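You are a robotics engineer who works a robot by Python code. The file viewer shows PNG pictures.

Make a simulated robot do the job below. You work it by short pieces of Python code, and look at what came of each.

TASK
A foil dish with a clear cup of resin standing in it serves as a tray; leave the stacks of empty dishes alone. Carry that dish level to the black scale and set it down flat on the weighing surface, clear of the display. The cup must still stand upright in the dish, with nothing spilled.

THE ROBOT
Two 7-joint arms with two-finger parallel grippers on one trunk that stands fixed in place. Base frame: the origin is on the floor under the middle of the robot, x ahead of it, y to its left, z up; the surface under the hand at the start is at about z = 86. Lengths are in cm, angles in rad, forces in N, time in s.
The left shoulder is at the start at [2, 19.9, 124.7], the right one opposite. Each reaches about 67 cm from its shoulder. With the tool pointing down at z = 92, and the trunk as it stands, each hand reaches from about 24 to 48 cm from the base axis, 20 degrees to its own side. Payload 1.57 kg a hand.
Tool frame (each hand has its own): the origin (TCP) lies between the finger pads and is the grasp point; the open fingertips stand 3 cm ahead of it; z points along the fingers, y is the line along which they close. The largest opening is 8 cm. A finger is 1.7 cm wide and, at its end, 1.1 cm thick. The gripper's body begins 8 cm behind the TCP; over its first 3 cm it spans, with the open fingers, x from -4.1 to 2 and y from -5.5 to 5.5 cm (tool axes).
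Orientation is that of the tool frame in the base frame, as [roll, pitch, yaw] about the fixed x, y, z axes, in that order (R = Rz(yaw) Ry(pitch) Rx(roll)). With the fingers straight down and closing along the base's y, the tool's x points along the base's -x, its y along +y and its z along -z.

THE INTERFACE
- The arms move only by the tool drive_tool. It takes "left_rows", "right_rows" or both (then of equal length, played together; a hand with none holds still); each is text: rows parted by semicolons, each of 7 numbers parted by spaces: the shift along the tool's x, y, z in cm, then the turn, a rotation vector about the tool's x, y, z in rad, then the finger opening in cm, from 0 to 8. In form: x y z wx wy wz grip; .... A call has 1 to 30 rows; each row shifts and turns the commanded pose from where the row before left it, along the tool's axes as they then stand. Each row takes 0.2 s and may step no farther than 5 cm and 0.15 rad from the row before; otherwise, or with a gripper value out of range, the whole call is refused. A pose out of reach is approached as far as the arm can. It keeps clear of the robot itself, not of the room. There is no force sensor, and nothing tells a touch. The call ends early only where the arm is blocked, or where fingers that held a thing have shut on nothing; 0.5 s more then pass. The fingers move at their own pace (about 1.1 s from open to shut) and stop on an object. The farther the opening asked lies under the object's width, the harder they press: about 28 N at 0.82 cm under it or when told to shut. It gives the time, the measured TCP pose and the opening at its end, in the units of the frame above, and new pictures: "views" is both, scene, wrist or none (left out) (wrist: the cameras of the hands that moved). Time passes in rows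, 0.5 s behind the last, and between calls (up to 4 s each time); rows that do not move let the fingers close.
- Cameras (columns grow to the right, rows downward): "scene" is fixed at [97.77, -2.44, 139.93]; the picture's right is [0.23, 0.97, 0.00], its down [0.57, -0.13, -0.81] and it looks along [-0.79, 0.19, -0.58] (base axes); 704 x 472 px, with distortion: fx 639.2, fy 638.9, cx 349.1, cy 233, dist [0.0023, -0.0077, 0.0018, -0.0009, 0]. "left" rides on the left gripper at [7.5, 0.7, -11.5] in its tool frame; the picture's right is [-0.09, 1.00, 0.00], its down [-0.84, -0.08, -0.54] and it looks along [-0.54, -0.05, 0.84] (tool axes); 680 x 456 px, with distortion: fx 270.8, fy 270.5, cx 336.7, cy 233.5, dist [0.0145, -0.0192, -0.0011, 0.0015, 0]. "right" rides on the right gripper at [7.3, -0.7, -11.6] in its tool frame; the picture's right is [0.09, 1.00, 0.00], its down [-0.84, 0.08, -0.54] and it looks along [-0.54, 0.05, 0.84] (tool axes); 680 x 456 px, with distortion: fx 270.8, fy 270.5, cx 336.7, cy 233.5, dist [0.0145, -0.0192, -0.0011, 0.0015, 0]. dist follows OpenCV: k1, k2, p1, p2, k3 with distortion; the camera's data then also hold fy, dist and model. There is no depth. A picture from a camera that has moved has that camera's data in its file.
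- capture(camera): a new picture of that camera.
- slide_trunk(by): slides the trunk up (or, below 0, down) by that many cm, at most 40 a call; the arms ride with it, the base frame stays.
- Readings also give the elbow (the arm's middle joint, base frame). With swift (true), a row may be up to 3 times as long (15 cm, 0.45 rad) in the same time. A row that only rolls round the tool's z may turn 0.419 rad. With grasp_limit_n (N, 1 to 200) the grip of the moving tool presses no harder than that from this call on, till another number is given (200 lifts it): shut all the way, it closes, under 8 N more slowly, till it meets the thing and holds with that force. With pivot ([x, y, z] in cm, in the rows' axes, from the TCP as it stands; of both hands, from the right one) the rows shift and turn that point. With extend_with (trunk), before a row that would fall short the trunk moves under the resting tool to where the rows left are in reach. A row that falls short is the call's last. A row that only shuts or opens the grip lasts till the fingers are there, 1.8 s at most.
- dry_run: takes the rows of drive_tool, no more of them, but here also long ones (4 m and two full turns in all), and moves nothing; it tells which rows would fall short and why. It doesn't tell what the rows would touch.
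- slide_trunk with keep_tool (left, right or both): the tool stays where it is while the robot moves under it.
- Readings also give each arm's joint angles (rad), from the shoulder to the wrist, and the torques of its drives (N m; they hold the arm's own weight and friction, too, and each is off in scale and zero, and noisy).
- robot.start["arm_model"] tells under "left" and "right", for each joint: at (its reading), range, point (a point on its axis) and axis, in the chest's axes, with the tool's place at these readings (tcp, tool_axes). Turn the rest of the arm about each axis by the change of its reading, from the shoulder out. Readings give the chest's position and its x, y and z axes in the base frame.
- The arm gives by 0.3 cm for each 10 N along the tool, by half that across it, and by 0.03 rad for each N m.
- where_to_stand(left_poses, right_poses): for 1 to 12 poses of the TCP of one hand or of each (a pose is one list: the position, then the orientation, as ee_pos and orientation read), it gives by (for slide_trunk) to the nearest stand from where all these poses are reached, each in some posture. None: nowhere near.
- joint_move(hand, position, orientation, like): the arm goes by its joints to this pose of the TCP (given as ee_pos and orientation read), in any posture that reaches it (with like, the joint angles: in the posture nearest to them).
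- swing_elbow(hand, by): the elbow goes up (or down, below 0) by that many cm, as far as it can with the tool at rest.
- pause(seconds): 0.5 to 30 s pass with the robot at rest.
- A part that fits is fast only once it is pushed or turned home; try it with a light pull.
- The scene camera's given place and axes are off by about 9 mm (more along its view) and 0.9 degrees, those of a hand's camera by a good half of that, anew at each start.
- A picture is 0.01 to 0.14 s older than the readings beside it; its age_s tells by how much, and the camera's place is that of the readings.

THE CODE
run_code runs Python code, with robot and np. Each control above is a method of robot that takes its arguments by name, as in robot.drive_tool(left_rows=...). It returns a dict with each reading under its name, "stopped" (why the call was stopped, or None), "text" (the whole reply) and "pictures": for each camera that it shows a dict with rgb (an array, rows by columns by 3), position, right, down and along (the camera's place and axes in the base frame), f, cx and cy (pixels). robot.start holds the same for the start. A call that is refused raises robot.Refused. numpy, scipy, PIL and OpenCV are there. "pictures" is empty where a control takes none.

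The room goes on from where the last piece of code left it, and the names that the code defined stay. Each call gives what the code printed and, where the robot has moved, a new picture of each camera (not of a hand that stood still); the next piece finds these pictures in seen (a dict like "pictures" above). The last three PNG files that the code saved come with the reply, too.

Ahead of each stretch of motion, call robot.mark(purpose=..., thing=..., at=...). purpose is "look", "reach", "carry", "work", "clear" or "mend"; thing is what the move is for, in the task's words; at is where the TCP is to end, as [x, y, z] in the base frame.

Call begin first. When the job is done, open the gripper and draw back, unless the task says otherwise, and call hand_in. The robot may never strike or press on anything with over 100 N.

Request:
begin()

```text
The code runs in /workdir/runs/start0.
t: 0.0
left_ee_pos: [39.83, 29.08, 109.35]
left_orientation: [3.139, 0.0, -3.141]
left_finger_gap: 7.98
left_joint angles: [1.314, 0.777, -0.88, 1.34, 1.25, -2.011, 0.426]
left_joint torques: [8.42, 0.99, 2.93, 1.23, -0.01, -0.06, 0.07]
left_elbow: [20.53, 35.23, 121.7]
right_ee_pos: [34.07, -7.15, 113.78]
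right_orientation: [3.141, 0.001, -3.141]
right_finger_gap: 8.01
right_joint angles: [1.574, 0.337, -1.157, 1.588, -1.559, 1.986, -1.888]
right_joint torques: [9.29, -0.99, 2.38, 1.28, 0.05, 0.06, -0.02]
right_elbow: [25.68, -25.63, 125.92]
trunk travel left (down, up): [-62.2, 61.8]
chest position: [-0.02, 0.08, 124.67]
chest axes: [[1.0, 0.0, 0.0], [0.0, 1.0, 0.0], [0.0, 0.0, 1.0]]
at 0 s; pictures: scene, right, left
```

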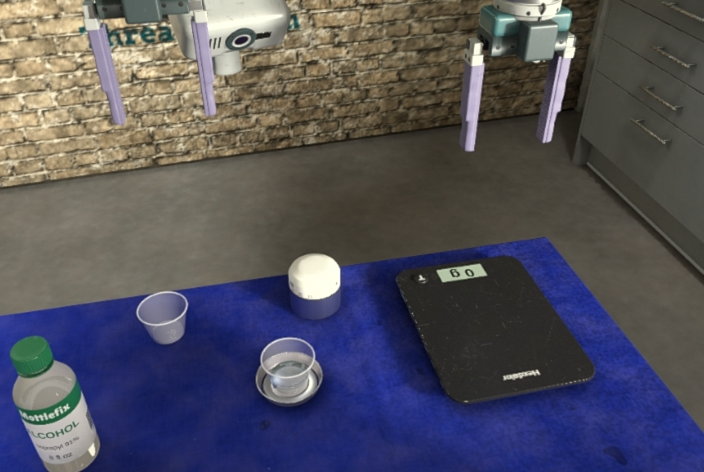

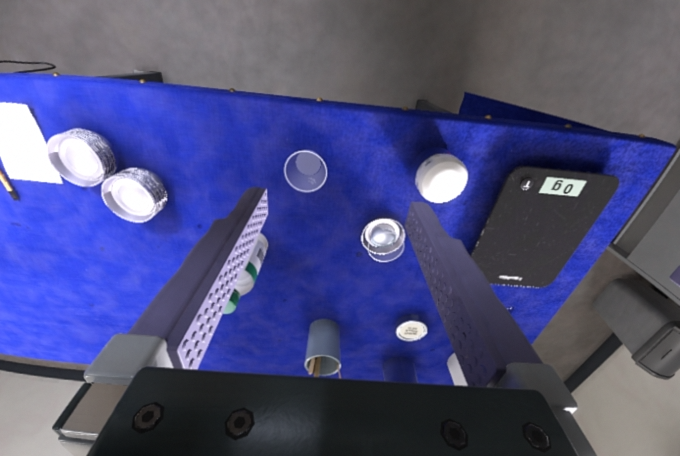

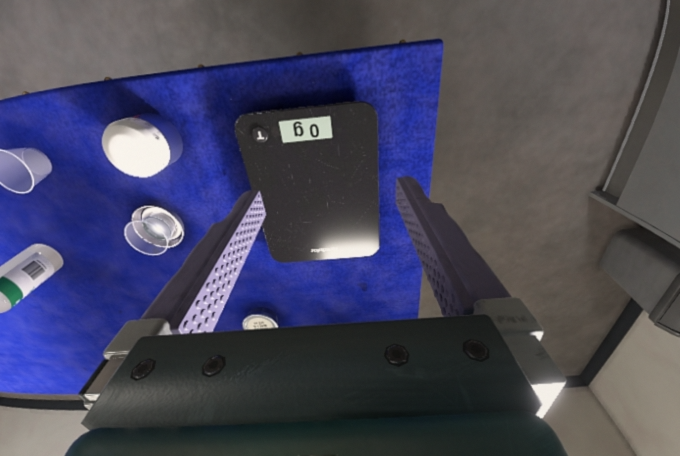

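```python
import cv2, json
from PIL import Image
S=robot.start
print(S.keys())
for k,p in S['pictures'].items():
    print(k,{a:b for a,b in p.items() if a!='rgb'})
print(S['arm_model'])
def crop(p,box,s,name):
    im=Image.fromarray(p['rgb']).crop(box)
    im=im.resize((im.width*s,im.height*s),Image.BICUBIC); im.save(name)
P0=S['pictures']
crop(P0['scene'],(230,320,350,420),8,'a.png')
crop(P0['right'],(345,200,425,280),10,'b.png')
crop(P0['left'],(110,190,200,270),10,'c.png')
```

```text
dict_keys(['stopped', 'text', 't', 'left_ee_pos', 'left_orientation', 'left_finger_gap', 'left_joint angles', 'left_joint torques', 'left_elbow', 'right_ee_pos', 'right_orientation', 'right_finger_gap', 'right_joint angles', 'right_joint torques', 'right_elbow', 'trunk travel left (down, up)', 'chest position', 'chest axes', 'pictures', 'arm_model'])
scene {'position': array([ 97.77,  -2.44, 139.93]), 'right': array([0.2278, 0.9737, 0.    ]), 'down': array([ 0.5661, -0.1325, -0.8136]), 'along': array([-0.7922,  0.1854, -0.5814]), 'f': 639.2, 'cx': 349.1, 'cy': 233.0, 'fy': 638.9, 'dist': array([ 0.0023, -0.0077,  0.0018, -0.0009,  0.    ]), 'model': 'radial', 'age_s': 0.034}
right {'position': array([ 26.98,  -7.92, 125.5 ]), 'right': array([-9.220e-02,  9.958e-01,  7.000e-04]), 'down': array([0.8369, 0.0771, 0.5419]), 'along': array([ 0.5395,  0.0505, -0.8405]), 'f': 270.8, 'cx': 336.7, 'cy': 233.5, 'fy': 270.5, 'dist': array([ 0.0145, -0.0192, -0.0011,  0.0015,  0.    ]), 'model': 'radial', 'age_s': 0.031}
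left {'position': array([ 32.18,  29.79, 120.78]), 'right': array([9.190e-02, 9.957e-01, 8.000e-04]), 'down': array([ 0.8368, -0.0776,  0.542 ]), 'along': array([ 0.5398, -0.0491, -0.8403]), 'f': 270.8, 'cx': 336.7, 'cy': 233.5, 'fy': 270.5, 'dist': array([ 0.0145, -0.0192, -0.0011,  0.0015,  0.    ]), 'model': 'radial', 'age_s': 0.027}
{'left': {'at': [1.31353, 0.7772, -0.87912, 1.34024, 1.24913, -2.0101, 0.42621], 'range': [[-1.15192, 2.96706], [-0.40143, 2.56563], [-2.56563, 2.56563], [0.03491, 2.51327], [-2.86234, 2.86234], [-2.00713, 2.00713], [-3.00197, 3.00197]], 'point': [[2.0, 13.78, 0.0], [2.0, 19.89, 0.0], [6.95, 24.93, -1.3], [20.28, 35.23, -3.08], [27.46, 34.7, -0.83], [39.83, 29.08, 5.56], [39.83, 29.08, 0.06]], 'axis': [[0.0, -1.0, 0.0], [0.2545, 0.0, 0.9671], [-0.6894, -0.7013, 0.1814], [0.2366, -0.4547, -0.8587], [-0.8241, 0.3743, -0.4252], [-0.4136, -0.9105, 0.0001], [0.0001, 0.0, 1.0]], 'slides': [False, False, False, False, False, False, False], 'tcp': [39.83, 29.08, -15.44], 'tool_axes': [[-1.0, 0.0001, 0.0001], [0.0001, 1.0, 0.0], [-0.0001, 0.0, -1.0]]}, 'right': {'at': [1.57481, 0.3372, -1.1568, 1.58773, -1.55928, 1.98601, -1.88775], 'range': [[-1.15192, 2.96706], [-0.40143, 2.56563], [-2.56563, 2.56563], [0.03491, 2.51327], [-2.86234, 2.86234], [-2.00713, 2.00713], [-3.00197, 3.00197]], 'point': [[2.0, -13.78, 0.0], [2.0, -19.89, 0.0], [8.77, -22.27, 0.03], [25.36, -25.54, 1.15], [29.86, -20.23, 4.02], [34.15, -7.17, 10.08], [34.15, -7.17, 4.58]], 'axis': [[0.0, -1.0, 0.0], [0.004, 0.0, -1.0], [0.9437, -0.3308, 0.0037], [-0.1367, -0.3796, 0.915], [0.2853, 0.8695, 0.4033], [-0.9502, 0.3118, 0.0], [0.0, 0.0, -1.0]], 'slides': [False, False, False, False, False, False, False], 'tcp': [34.15, -7.17, -10.92], 'tool_axes': [[-1.0, 0.0, 0.0], [0.0, 1.0,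 0.0], [0.0, 0.0, -1.0]]}}
at 0 s; pictures: a.png, b.png, c.png
```

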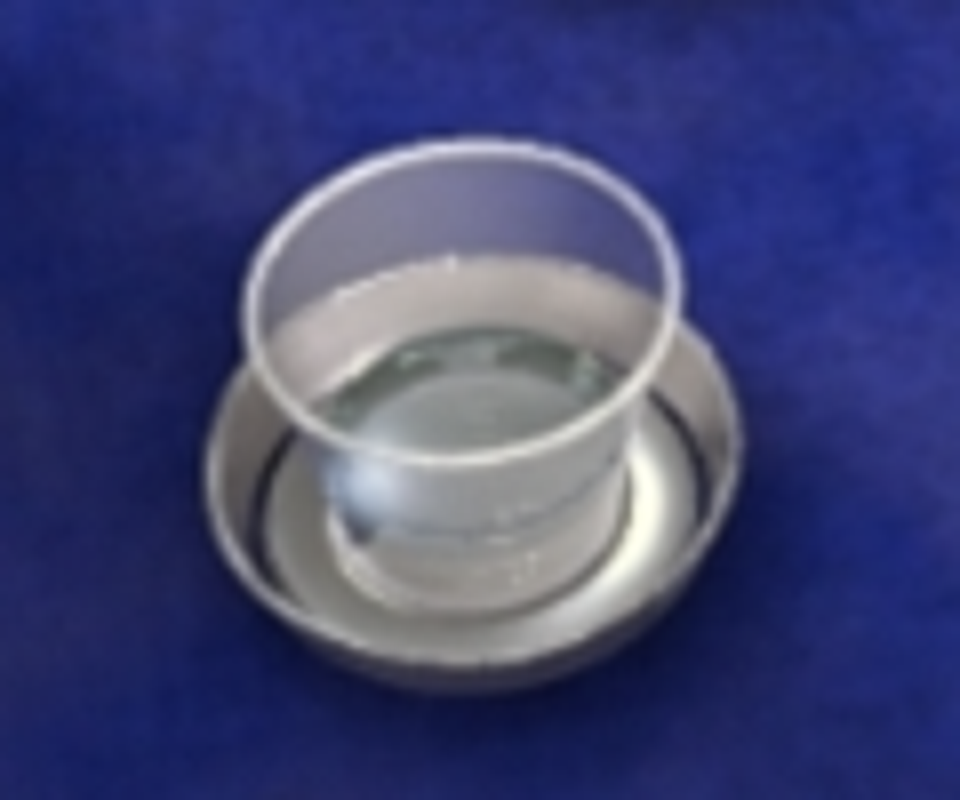

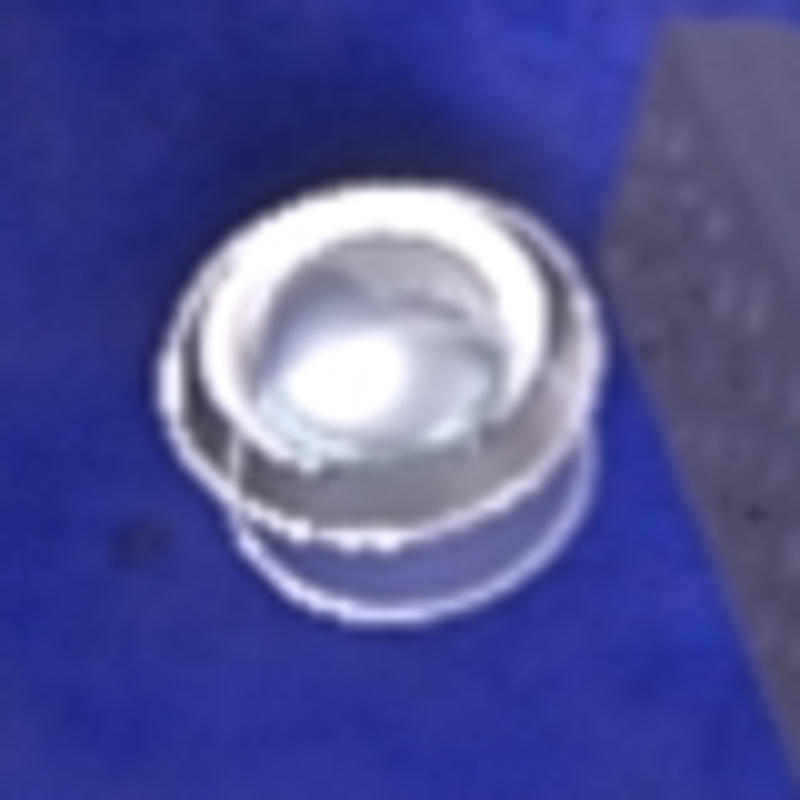

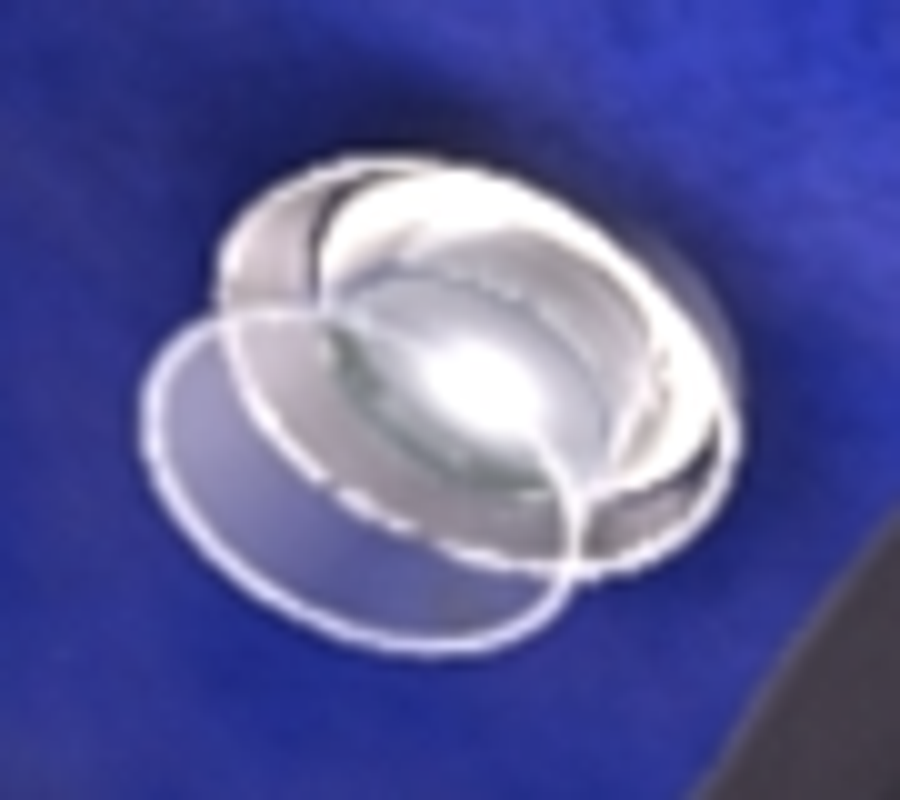

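```python
from scipy.optimize import least_squares
from scipy.spatial.transform import Rotation as Rot
def K(p): return np.array([[p['f'],0,p['cx']],[0,p['fy'],p['cy']],[0,0,1.]])
def Rc(p): return np.array([p['right'],p['down'],p['along']])
def ray(p,uv):
    n=cv2.undistortPoints(np.array(uv,float).reshape(-1,1,2),K(p),np.array(p['dist'])).reshape(-1,2)
    d=np.c_[n,np.ones(len(n))]@Rc(p)
    return d/np.linalg.norm(d,axis=1)[:,None]
def onz(p,uv,z):
    d=ray(p,uv); o=np.array(p['position'])
    return o+d*((z-o[2])/d[:,2])[:,None]
def proj(p,X):
    X=(np.array(X,float).reshape(-1,3)-p['position'])@Rc(p).T
    return cv2.projectPoints(X,np.zeros(3),np.zeros(3),K(p),np.array(p['dist']))[0].reshape(-1,2)
def tri(obs):
    A=np.zeros((3,3));b=np.zeros(3)
    for p,uv in obs:
        d=ray(p,uv)[0];M=np.eye(3)-np.outer(d,d);A+=M;b+=M@p['position']
    X=np.linalg.solve(A,b)
    return X,[np.round(proj(p,X)[0]-uv,1) for p,uv in obs]
def uncrop(pts,box,s): return (np.array(pts,float)+0.5)/s-0.5+np.array(box[:2])
dish={'scene':uncrop([(208,475),(222,400),(225,545),(290,615),(380,655),(470,668),(570,652),(660,603),(720,530),(741,440),(720,360),(450,260),(350,290)],(230,320),8),
'right':uncrop([(165,390),(185,310),(250,230),(390,185),(500,205),(580,285),(600,360),(570,445),(510,497),(380,541),(290,527),(200,470)],(345,200),10),
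'left':uncrop([(222,280),(260,200),(380,160),(700,355),(735,440),(700,520),(600,572),(500,562),(400,525),(310,470),(240,370)],(110,190),10)}
cup={'scene':uncrop([(250,315),(290,220),(380,160),(470,145),(570,162),(650,220),(676,290),(640,380),(560,438),(450,460),(350,442),(280,392)],(230,320),8),
'right':uncrop([(235,500),(260,560),(320,605),(390,618),(480,598),(560,540),(592,460)],(345,200),10),
'left':uncrop([(150,420),(180,340),(270,312),(540,445),(577,530),(540,615),(430,650),(320,620),(210,540)],(110,190),10)}
def fitc(PP,D,z0):
    def f(x):
        r=[]
        for k,uv in D.items():
            Q=onz(PP[k],uv,x[2]); r+=list(np.hypot(Q[:,0]-x[0],Q[:,1]-x[1])-x[3])
        return r
    k=list(D)[0]
    c=onz(PP[k],D[k],z0).mean(0)
    s=least_squares(f,[c[0],c[1],z0,3]); return s.x.round(2),np.std(s.fun).round(3)
print(fitc(P0,dish,87),fitc(P0,cup,90))
for a,b in [('left','right'),('left','scene'),('right','scene')]:
    print(a,b,fitc(P0,{k:dish[k] for k in (a,b)},87),fitc(P0,{k:cup[k] for k in (a,b)},90))
crop(P0['scene'],(380,225,620,425),5,'a.png')
crop(P0['right'],(460,125,680,305),5,'b.png')
crop(P0['left'],(220,25,460,275),4,'c.png')
```

```text
(array([50.68,  2.1 , 87.54,  3.53]), np.float64(0.347)) (array([50.61,  2.12, 90.43,  2.88]), np.float64(0.369))
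left right (array([50.71,  2.16, 87.54,  3.51]), np.float64(0.423)) (array([50.66,  2.19, 90.33,  2.98]), np.float64(0.458))
left scene (array([50.29,  1.99, 87.14,  3.56]), np.float64(0.082)) (array([50.24,  2.03, 90.1 ,  2.78]), np.float64(0.044))
right scene (array([51.  ,  1.99, 87.95,  3.56]), np.float64(0.045)) (array([51.05,  1.98, 90.96,  2.76]), np.float64(0.044))
at 0 s; pictures: a.png, b.png, c.png
```

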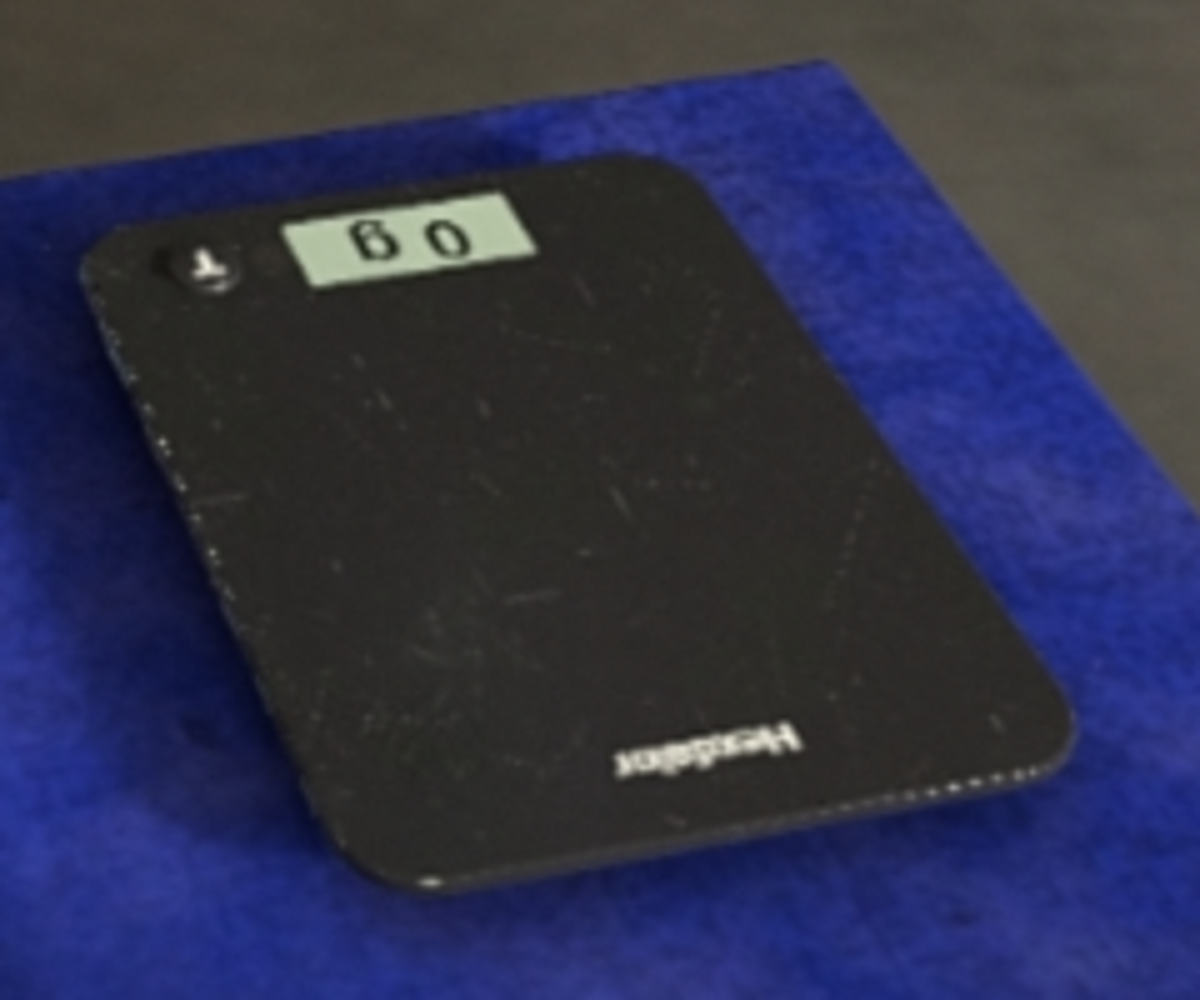

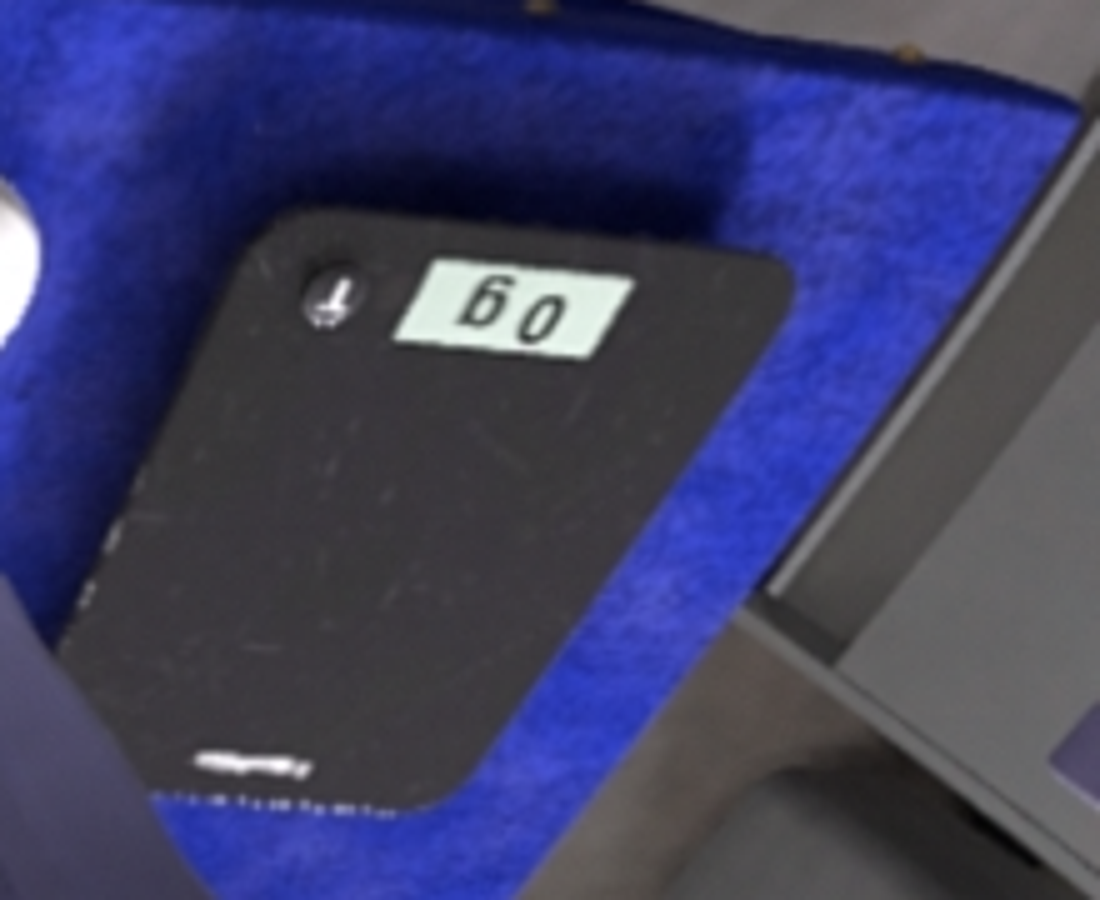

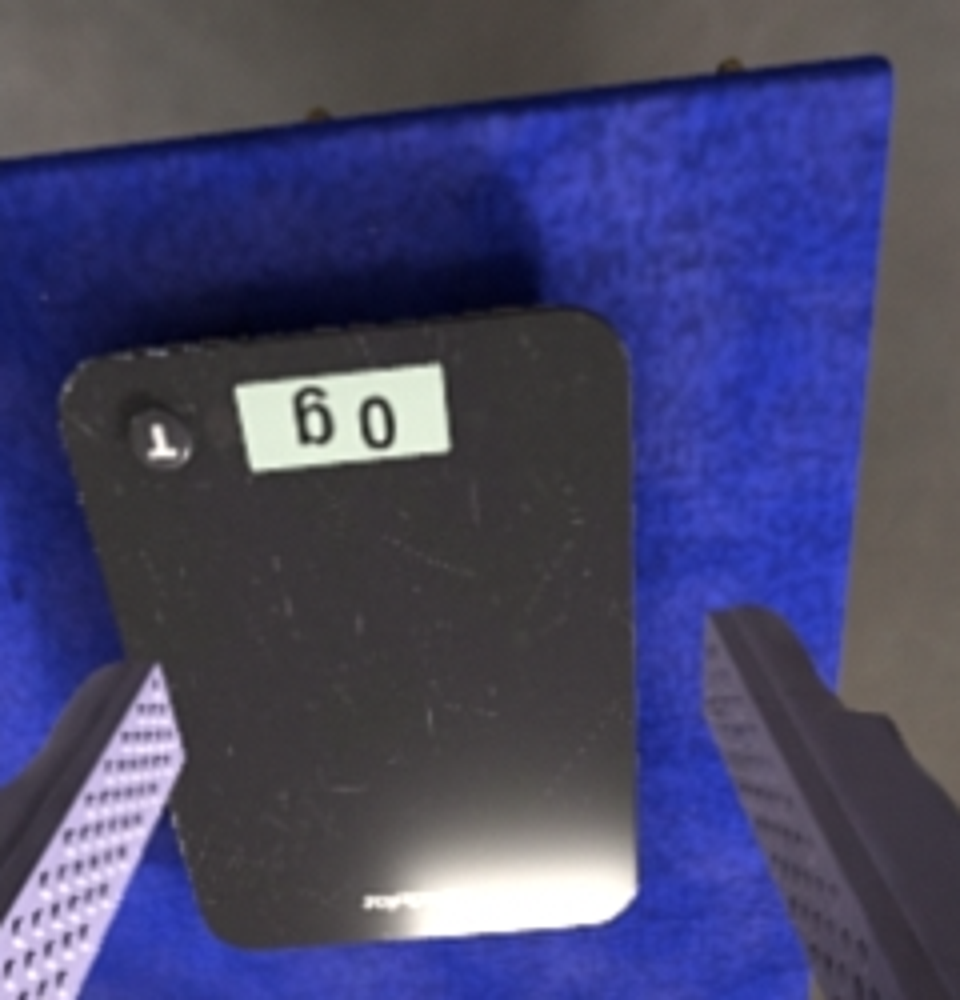

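```python
F={}
sc=uncrop([(281,226),(501,192),(538,253),(314,289),(208,266),(616,768),(801,738)],(380,225),5)
ri=uncrop([(434,257),(637,277),(591,360),(391,339),(333,302),(195,760),(312,767)],(460,125),5)
le=uncrop([(235,384),(442,363),(452,453),(252,473),(161,445),(363,902)],(220,25),4)
for i in range(7):
    F[f's{i}']={'scene':sc[i],'right':ri[i]}
    if i<6:F[f's{i}']['left']=le[i]
for n,o in F.items(): print(n,tri([(P0[k],uv) for k,uv in o.items()]))
crop(P0['scene'],(0,230,380,472),4,'a.png')
crop(P0['right'],(200,70,500,390),4,'b.png')
crop(P0['left'],(0,40,320,350),4,'c.png')
```

```text
s0 (array([37.87856184, 22.91427251, 88.52287126]), [array([-0.7, -1.3]), array([ 0.1, -2.9]), array([1.9, 4.6])])
s1 (array([37.88070889, 28.84971235, 88.65185073]), [array([-1.3, -1.7]), array([-0.8, -2.8]), array([2.7, 4.9])])
s2 (array([40.38022296, 28.86778677, 88.64479134]), [array([-0.9, -2. ]), array([-1.1, -3.4]), array([2.5, 5.3])])
s3 (array([40.3774671 , 22.90207328, 88.48257481]), [array([-0.7, -1.4]), array([-0.2, -3.1]), array([2. , 4.7])])
s4 (array([39.29760617, 20.48431908, 88.77602751]), [array([-0.5, -1.2]), array([ 0.2, -3.3]), array([1.8, 4.9])])
s5 (array([56.53439759, 23.81068902, 88.32056113]), [array([-0.7, -1.5]), array([-1. , -4.1]), array([1.5, 5. ])])
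s6 (array([57.00133909, 28.04125468, 88.70589129]), [array([ 1.8, -1.7]), array([-1.6, -0.5])])
at 0 s; pictures: a.png, b.png, c.png
```

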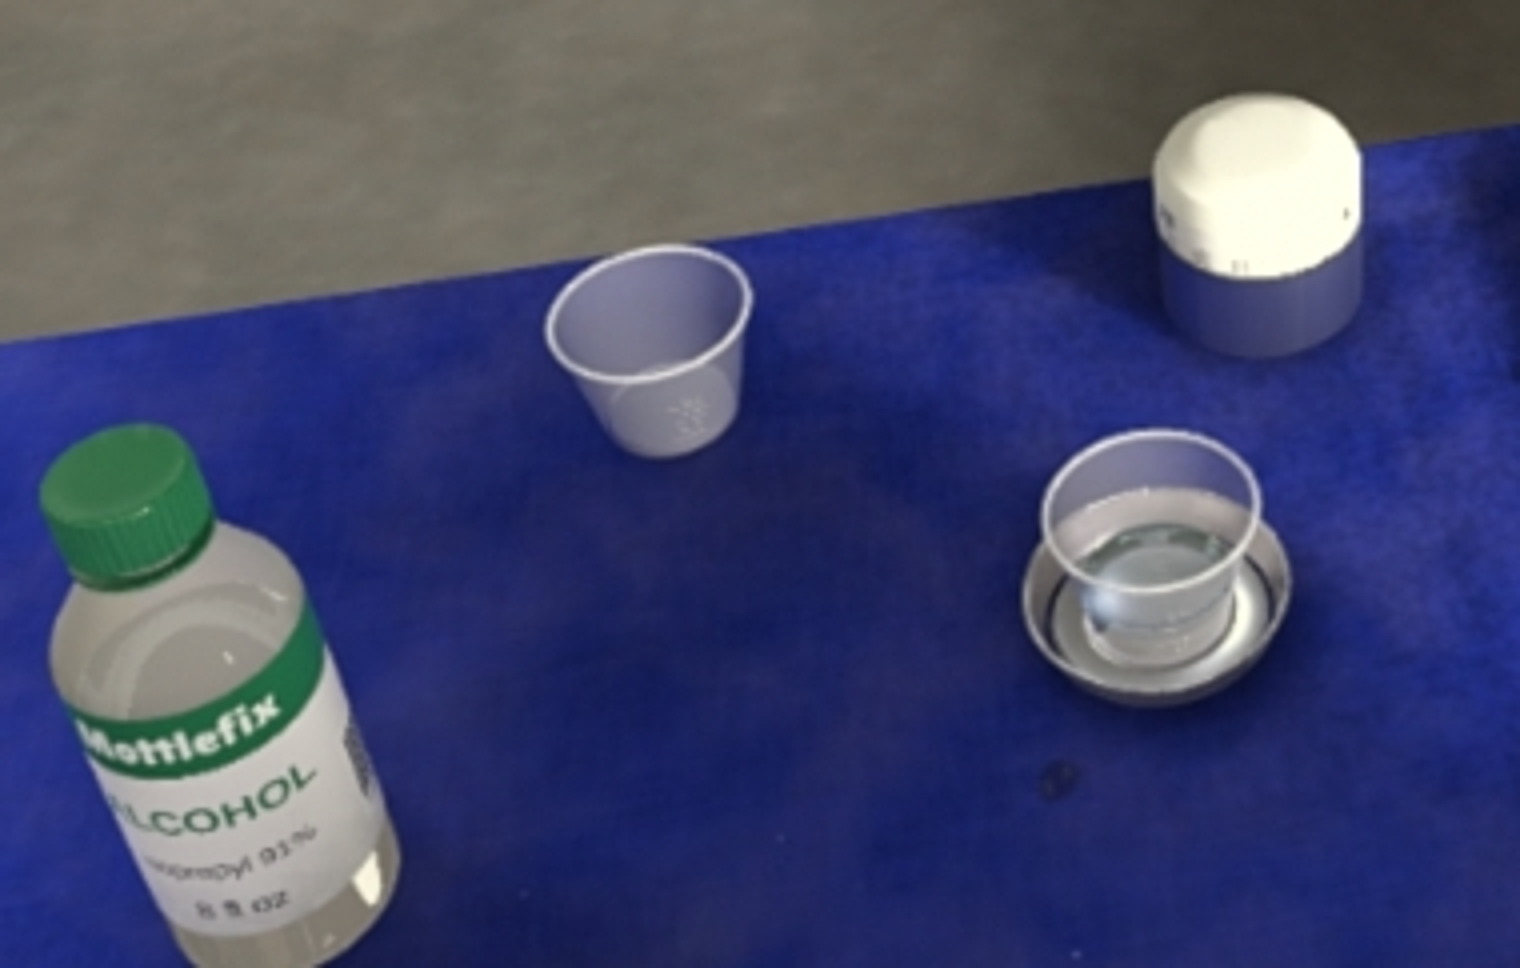

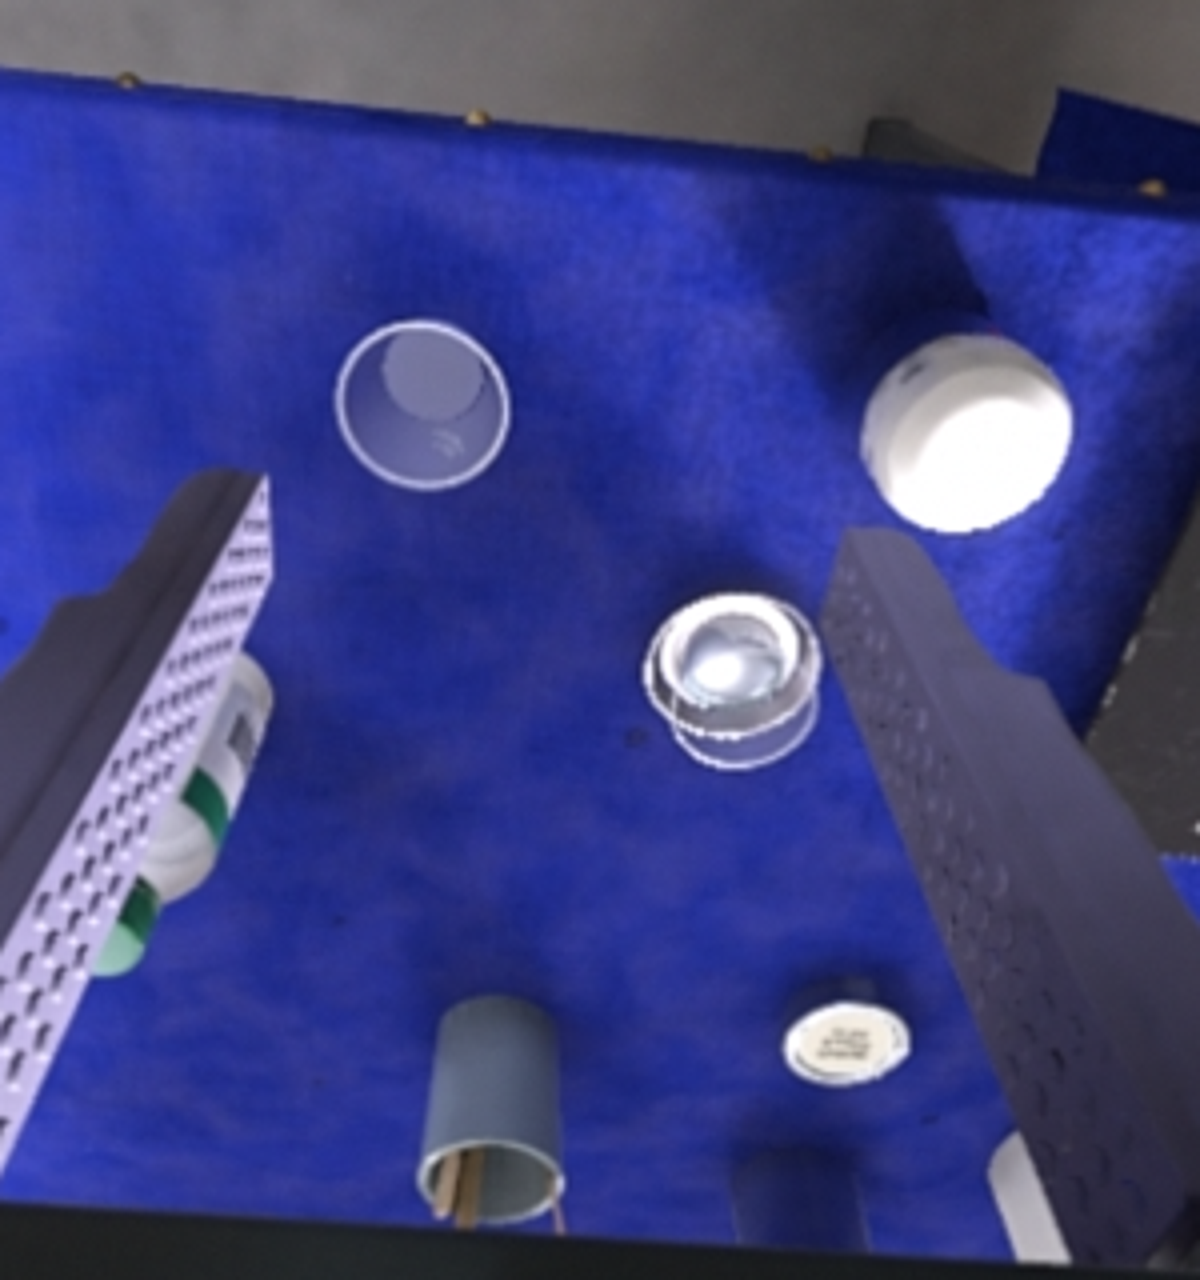

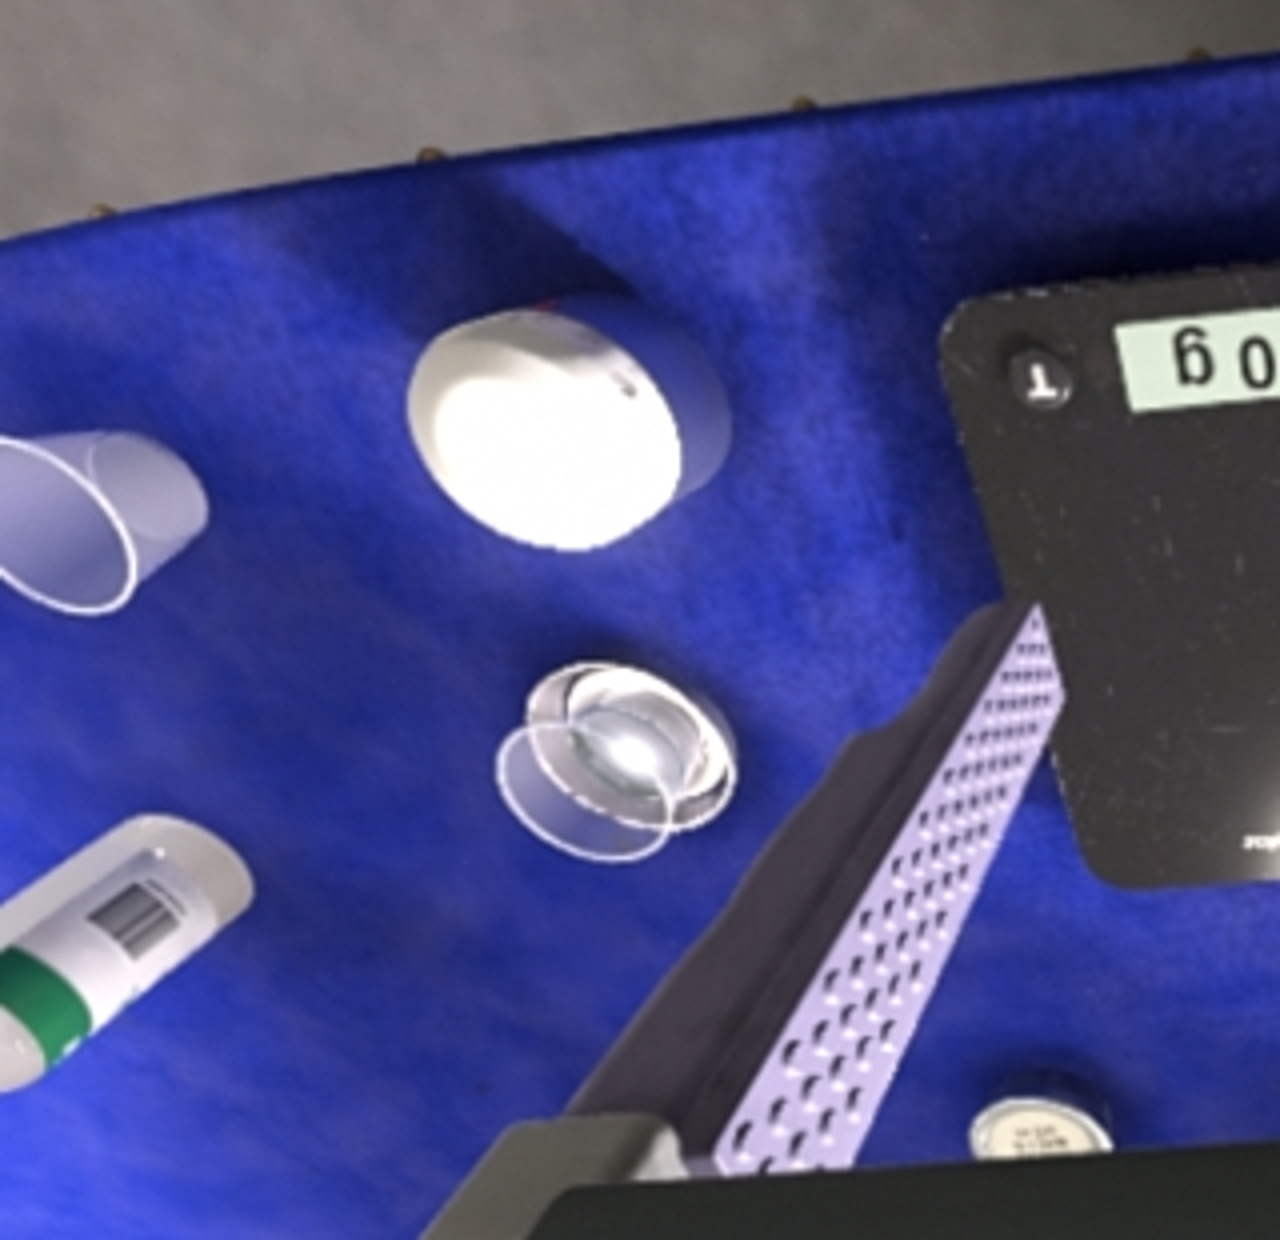

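```python
def Rm(o): return Rot.from_euler('xyz',o).as_matrix()
def tips(r,h):
    R=Rm(r[h+'_orientation']);p=np.array(r[h+'_ee_pos']);g=r[h+'_finger_gap']/2
    return np.array([p+R@np.array([x,s*(g+t),3]) for s in(-1,1) for t in (0,1.1) for x in(-.85,.85)])
for h in('left','right'):
    print(h,proj(P0['scene'],tips(S,h)).round(1).tolist(),proj(P0[h],tips(S,h)).round(1).tolist())
crop(P0['scene'],(440,0,600,170),7,'a.png')
crop(P0['scene'],(70,0,240,140),7,'b.png')
```

```text
left [[475.3, 154.1], [469.5, 147.0], [465.9, 155.2], [460.2, 148.1], [542.2, 146.2], [535.2, 139.4], [551.2, 145.1], [544.1, 138.3]] [[274.4, 227.9], [268.2, 203.6], [257.2, 229.3], [250.0, 205.1], [403.0, 217.8], [404.2, 192.1], [421.4, 216.3], [423.6, 190.5]]
right [[125.2, 128.1], [126.0, 121.0], [113.9, 129.3], [114.9, 122.1], [205.1, 120.2], [204.3, 113.4], [215.8, 119.1], [214.8, 112.4]] [[271.7, 207.6], [270.5, 181.3], [253.4, 206.1], [251.2, 179.6], [401.2, 218.1], [407.6, 193.0], [418.6, 219.5], [425.9, 194.5]]
at 0 s; pictures: a.png, b.png
```

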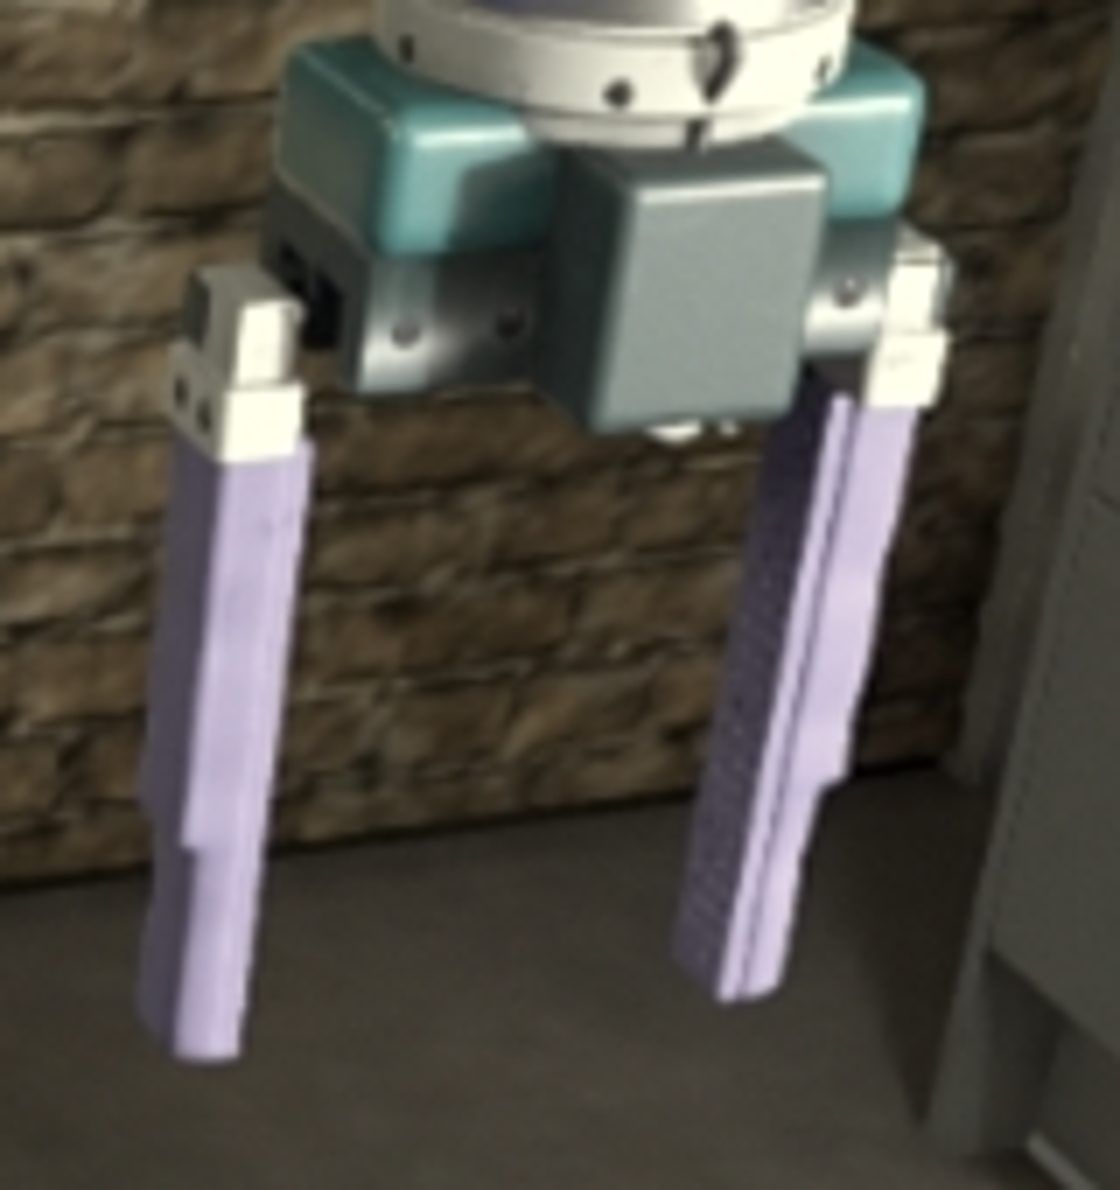

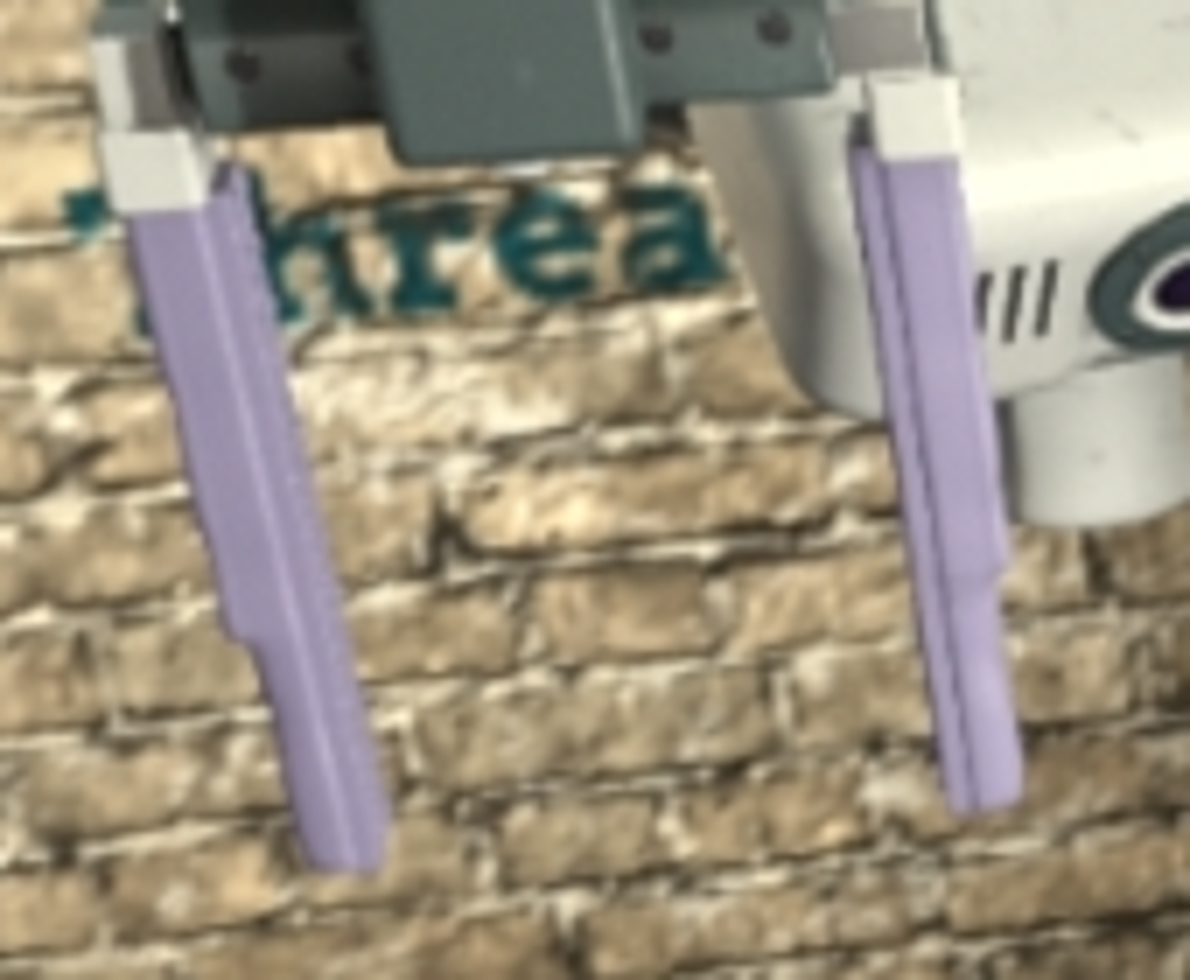

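```python
def adj(p,d):
    q=dict(p); R=Rc(p)
    q['position']=np.array(p['position'])+R.T@d[:3]
    R2=Rot.from_rotvec(d[3:]).as_matrix()@R
    q['right'],q['down'],q['along']=R2
    return q
u4s=lambda pts:uncrop(pts,(0,230),4); u4r=lambda pts:uncrop(pts,(200,70),4); u4l=lambda pts:uncrop(pts,(0,40),4)
F.pop('s6',None)
F['spot']={'scene':u4s([(1057,780)])[0],'right':u4r([(638,738)])[0]}
F['n1']={'right':u4r([(477,118)])[0],'left':u4l([(103,214)])[0]}
F['n2']={'right':u4r([(820,153)])[0],'left':u4l([(431,157)])[0]}
F['n3']={'right':u4r([(1153,188)])[0],'left':u4l([(803,106)])[0]}
F['n5']={'right':uncrop([(908,54)],(460,125),5)[0],'left':uncrop([(729,68)],(220,25),4)[0]}
F['lid']={'right':u4r([(847,1043)])[0],'left':u4l([(1042,1142)])[0]}
F['sp2']={'right':u4r([(338,919)])[0],'left':u4l([(482,1086)])[0]}
cup2={'scene':u4s([(549,330),(580,275),(670,246),(730,262),(751,300),(715,352),(625,380),(570,364)]),
'right':u4r([(339,400),(365,345),(420,323),(485,350),(508,410),(480,467),(425,487),(365,461)]),
'left':u4l([(20,442),(90,487),(128,545),(128,590),(90,612),(30,593)])}
tl=tips(S,'left');tr=tips(S,'right')
known=[('scene',tl[0],(474,150.7)),('scene',tl[4],(542.3,142.6)),('scene',tl[5],(536,136)),('scene',tr[0],(123.6,124.1)),('scene',tr[4],(205.6,115.9)),
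('left',tl[1],(259.1,189.9)),('left',tl[0],(266.1,213.9)),('left',tl[5],(396.1,177.9)),('left',tl[4],(395.6,202.6)),
('right',tr[1],(266.1,188.1)),('right',tr[0],(267.6,213.1)),('right',tr[5],(411.1,202.1))]
C={'dish':dish,'cup':cup,'cup2':cup2}
PP=dict(P0); camof={'scene':0,'left':1,'right':2}
def BA(PP,F,C,known,verbose=True):
    fn=list(F);cn=list(C)
    x0=[np.zeros(18)]+[tri([(PP[k],uv) for k,uv in F[n].items()])[0] for n in fn]+[fitc(PP,C[n],88)[0] for n in cn]
    x0=np.concatenate(x0)
    def f(x):
        d=x[:18].reshape(3,6);Q={k:adj(p,d[camof[k]]) for k,p in PP.items()}
        r=list(d[0,:3]/.7)+list(d[0,3:]/.012)+list(d[1:,:3].ravel()/.45)+list(d[1:,3:].ravel()/.008)
        i=18
        for n in fn:
            for k,uv in F[n].items(): r+=list((proj(Q[k],x[i:i+3])[0]-uv)/.5)
            i+=3
        for n in cn:
            c=x[i:i+4];i+=4
            for k,uv in C[n].items():
                W=onz(Q[k],uv,c[2]); v=W[:,:2]-c[:2]; v/=np.linalg.norm(v,axis=1)[:,None]
                e=np.hypot(W[:,0]-c[0],W[:,1]-c[1])-c[3]
                r+=list(e*Q[k]['f']/np.linalg.norm(c[:3]-Q[k]['position'])/.7)
        for k,X,uv in known: r+=list((proj(Q[k],X)[0]-uv)/1.2)
        return np.array(r)
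    s=least_squares(f,x0,loss='soft_l1')
    x=s.x; sd=np.sqrt(np.diag(np.linalg.inv(s.jac.T@s.jac)))
    out={};i=18
    for n in fn: out[n]=x[i:i+3];verbose and print(n,x[i:i+3].round(2),sd[i:i+3].round(2));i+=3
    for n in cn: out[n]=x[i:i+4];verbose and print(n,x[i:i+4].round(2),sd[i:i+4].round(2));i+=4
    print(x[:18].reshape(3,6).round(3),'rms',np.sqrt(np.mean(s.fun**2)),'max',np.abs(s.fun).max())
    return x[:18].reshape(3,6),out
D,O=BA(PP,F,C,known)
Q0={k:adj(p,D[camof[k]]) for k,p in P0.items()}
```

```text
s0 [38.19 23.   87.81] [0.11 0.08 0.13]
s1 [38.2  29.05 87.9 ] [0.11 0.08 0.14]
s2 [40.72 29.06 87.94] [0.11 0.09 0.14]
s3 [40.72 22.99 87.83] [0.11 0.08 0.13]
s4 [39.62 20.54 88.12] [0.11 0.08 0.13]
s5 [56.92 23.94 87.93] [0.12 0.1  0.14]
spot [55.74 -1.3  86.09] [0.15 0.11 0.16]
n1 [31.93 -9.93 83.09] [0.16 0.12 0.19]
n2 [31.94  2.06 83.16] [0.14 0.1  0.15]
n3 [31.96 14.05 83.19] [0.14 0.09 0.15]
n5 [32.   37.92 83.34] [0.15 0.14 0.24]
lid [72.87 12.02 88.13] [0.22 0.15 0.25]
sp2 [ 68.74 -14.65  85.95] [0.25 0.19 0.27]
dish [50.95  2.04 87.16  3.56] [0.12 0.08 0.13 0.02]
cup [50.94  2.04 90.17  2.77] [0.12 0.08 0.12 0.02]
cup2 [ 39.93 -10.84  89.92   2.81] [0.12 0.09 0.13 0.02]
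[[ 0.268 -0.31   0.03   0.011  0.003  0.003]
 [ 0.489  0.918 -0.101 -0.003  0.002 -0.008]
 [ 0.065 -0.527  0.726  0.002  0.001  0.003]] rms 0.5147086594961575 max 2.039101903131288
at 0 s; pictures: none, as the robot has not moved
```

```python
base2={'scene':u4s([(612,430),(635,452),(665,458),(705,447),(733,422)]),'right':u4r([(384,372),(400,405),(435,420),(470,405),(483,375)]),'left':u4l([(92,460),(110,505),(160,538),(200,528),(205,490),(170,448),(125,432)])}
print('cup2 base',fitc(Q0,base2,86))
tb={'scene':u4s([(1165,305),(1200,343),(1255,358),(1315,342),(1355,305)]),'left':u4l([(690,335),(722,380),(731,425),(718,468)])}
print('timer base',fitc(Q0,tb,86))
print('timer top',tri([(Q0['scene'],u4s([(1258,140)])[0]),(Q0['right'],u4r([(985,465)])[0]),(Q0['left'],u4l([(520,460)])[0])]))
print('scale',onz(Q0['left'],uncrop([(62,400),(100,355),(590,308),(630,360),(638,890),(600,925),(240,948),(200,900)],(220,25),4),87.9).round(1))
print('dish bottom front',onz(Q0['scene'],uncrop([(470,695),(340,668),(620,650)],(230,320),8),85.8).round(2))
def ori(tilt,az):
    R=Rot.from_euler('z',np.radians(az))*Rot.from_euler('y',-np.radians(tilt))*Rot.from_matrix(np.diag([-1.,1,-1]))
    return R.as_matrix()
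def rows_to(p0,R0,poses,grips):
    out=[];p=np.array(p0,float);R=R0
    for (q,Rq),g in zip(poses,grips):
        d=R.T@(q-p);w=Rot.from_matrix(R.T@Rq).as_rotvec()
        out.append(' '.join(f'{v:.4f}' for v in [*d,*w,g]));p=np.array(q);R=Rq
    return ';'.join(out)
pl=np.array(S['left_ee_pos']);Rl=Rm(S['left_orientation'])
for tilt in(25,30,35):
  for az in (0,-20,-45):
    R=ori(tilt,az); g=np.array([50.95,2.04,87.15])-R[:,2]*2.15
    e=g+np.array([-1.5,24,2.2])
    r=robot.dry_run(left_rows=rows_to(pl,Rl,[(g-R[:,2]*3+[0,0,5],R),(g,R),(g+[0,0,5],R),(e+[0,0,3],R),(e,R)],[8]*5))
    print(tilt,az,'cam',(g+R@[7.5,.7,-11.5]).round(1),r['text'])
```

```text
cup2 base (array([ 39.99, -10.84,  85.94,   1.86]), np.float64(0.066))
timer base (array([38.94,  7.07, 86.28,  3.08]), np.float64(0.048))
timer top (array([39.21944633,  7.19123434, 92.28325866]), [array([0.9, 0.6]), array([ 0.1, -0.3]), array([-1.5, -0. ])])
scale [[38.1 17.9 87.9]
 [37.  19.4 87.9]
 [37.2 33.3 87.9]
 [38.7 34.4 87.9]
 [57.4 34.4 87.9]
 [58.9 32.9 87.9]
 [58.6 18.8 87.9]
 [56.2 17.7 87.9]]
dish bottom front [[53.81  1.45 85.8 ]
 [52.99 -0.16 85.8 ]
 [53.52  3.49 85.8 ]]
25 0 cam [38.4  2.7 96.4] every row is in reach
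25 -20 cam [39.4  7.  96.4] every row is in reach
25 -45 cam [42.6 11.4 96.4] left hand would fall short: row 2 (row 2: the arm is stretched; short by 0.4 cm and 0.0 rad; another posture of the arm reaches the last pose; with extend_with the robot looks for a place from which the rows are in reach)
30 0 cam [37.6  2.7 95.2] every row is in reach
30 -20 cam [38.7  7.3 95.2] every row is in reach
30 -45 cam [42.  12.  95.2] every row is in reach
35 0 cam [37.   2.7 94. ] every row is in reach
35 -20 cam [38.1  7.5 94. ] every row is in reach
35 -45 cam [41.6 12.4 94. ] every row is in reach
at 0 s; pictures: scene
```

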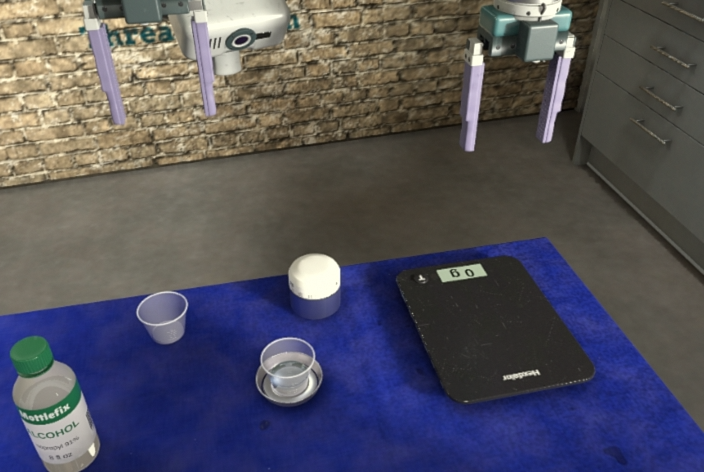

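```python
from scipy.spatial.transform import Slerp
def ease(n): 
    t=np.arange(1,n+1)/n; return 0.5-0.5*np.cos(np.pi*t)
def line(p0,R0,p1,R1,n):
    sl=Slerp([0,1],Rot.from_matrix([R0,R1]))
    return [(np.array(p0)+(np.array(p1)-p0)*s,sl(min(s,1)).as_matrix()) for s in ease(n)]
Rg=ori(27,-25)
g=np.array([50.95,2.04,87.25])-Rg[:,2]*2.35
pre=g-Rg[:,2]*3+[0,0,3.5]
path=line(pl,Rl,pre,Rg,14)
rows=rows_to(pl,Rl,path,[8]*14)
d=robot.dry_run(left_rows=rows_to(pl,Rl,path+[(g,Rg)],[8]*15));print(d['text'],pre,g)
if 'every row' in d['text']:
    robot.mark(purpose='reach',thing='foil dish with the cup of resin',at=[float(v) for v in g])
    r1=robot.drive_tool(left_rows=rows,views='both');print(r1['text'])
    cp,cR=pre.copy(),Rg.copy()
    print(Rot.from_matrix(Rg).as_euler('xyz'))
    pr=robot.capture(camera='right')['pictures']['right'];Image.fromarray(pr['rgb']).save('r.png')
```

```text
every row is in reach [48.74871508  3.06647602 95.5168849 ] [49.98308046  2.49088199 89.34386533]
t: 3.2
left_ee_pos: [48.76, 3.04, 95.63]
left_orientation: [-3.139, 0.473, 2.708]
left_finger_gap: 7.98
left_joint angles: [1.108, 0.201, -1.206, 1.143, 0.853, -1.173, 0.452]
left_joint torques: [9.61, -0.15, 2.63, 2.06, -0.25, 0.32, 0.14]
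left_elbow: [23.56, 22.02, 114.75]
right_ee_pos: [34.06, -7.15, 113.78]
right_orientation: [3.141, 0.001, -3.141]
right_finger_gap: 8.01
right_joint angles: [1.574, 0.337, -1.157, 1.588, -1.559, 1.986, -1.888]
right_joint torques: [9.27, -0.44, 2.24, 1.0, 0.02, 0.04, 0.0]
right_elbow: [25.68, -25.63, 125.92]
left joints allow a turn about the tool's z of: [3.665, -3.142]
trunk travel left (down, up): [-62.2, 61.8]
chest position: [-0.02, 0.08, 124.67]
chest axes: [[1.0, 0.0, 0.0], [0.0, 1.0, 0.0], [0.0, 0.0, 1.0]]
[-3.14159265  0.4712389   2.70526034]
at 3 s; pictures: scene, left, r.png
```

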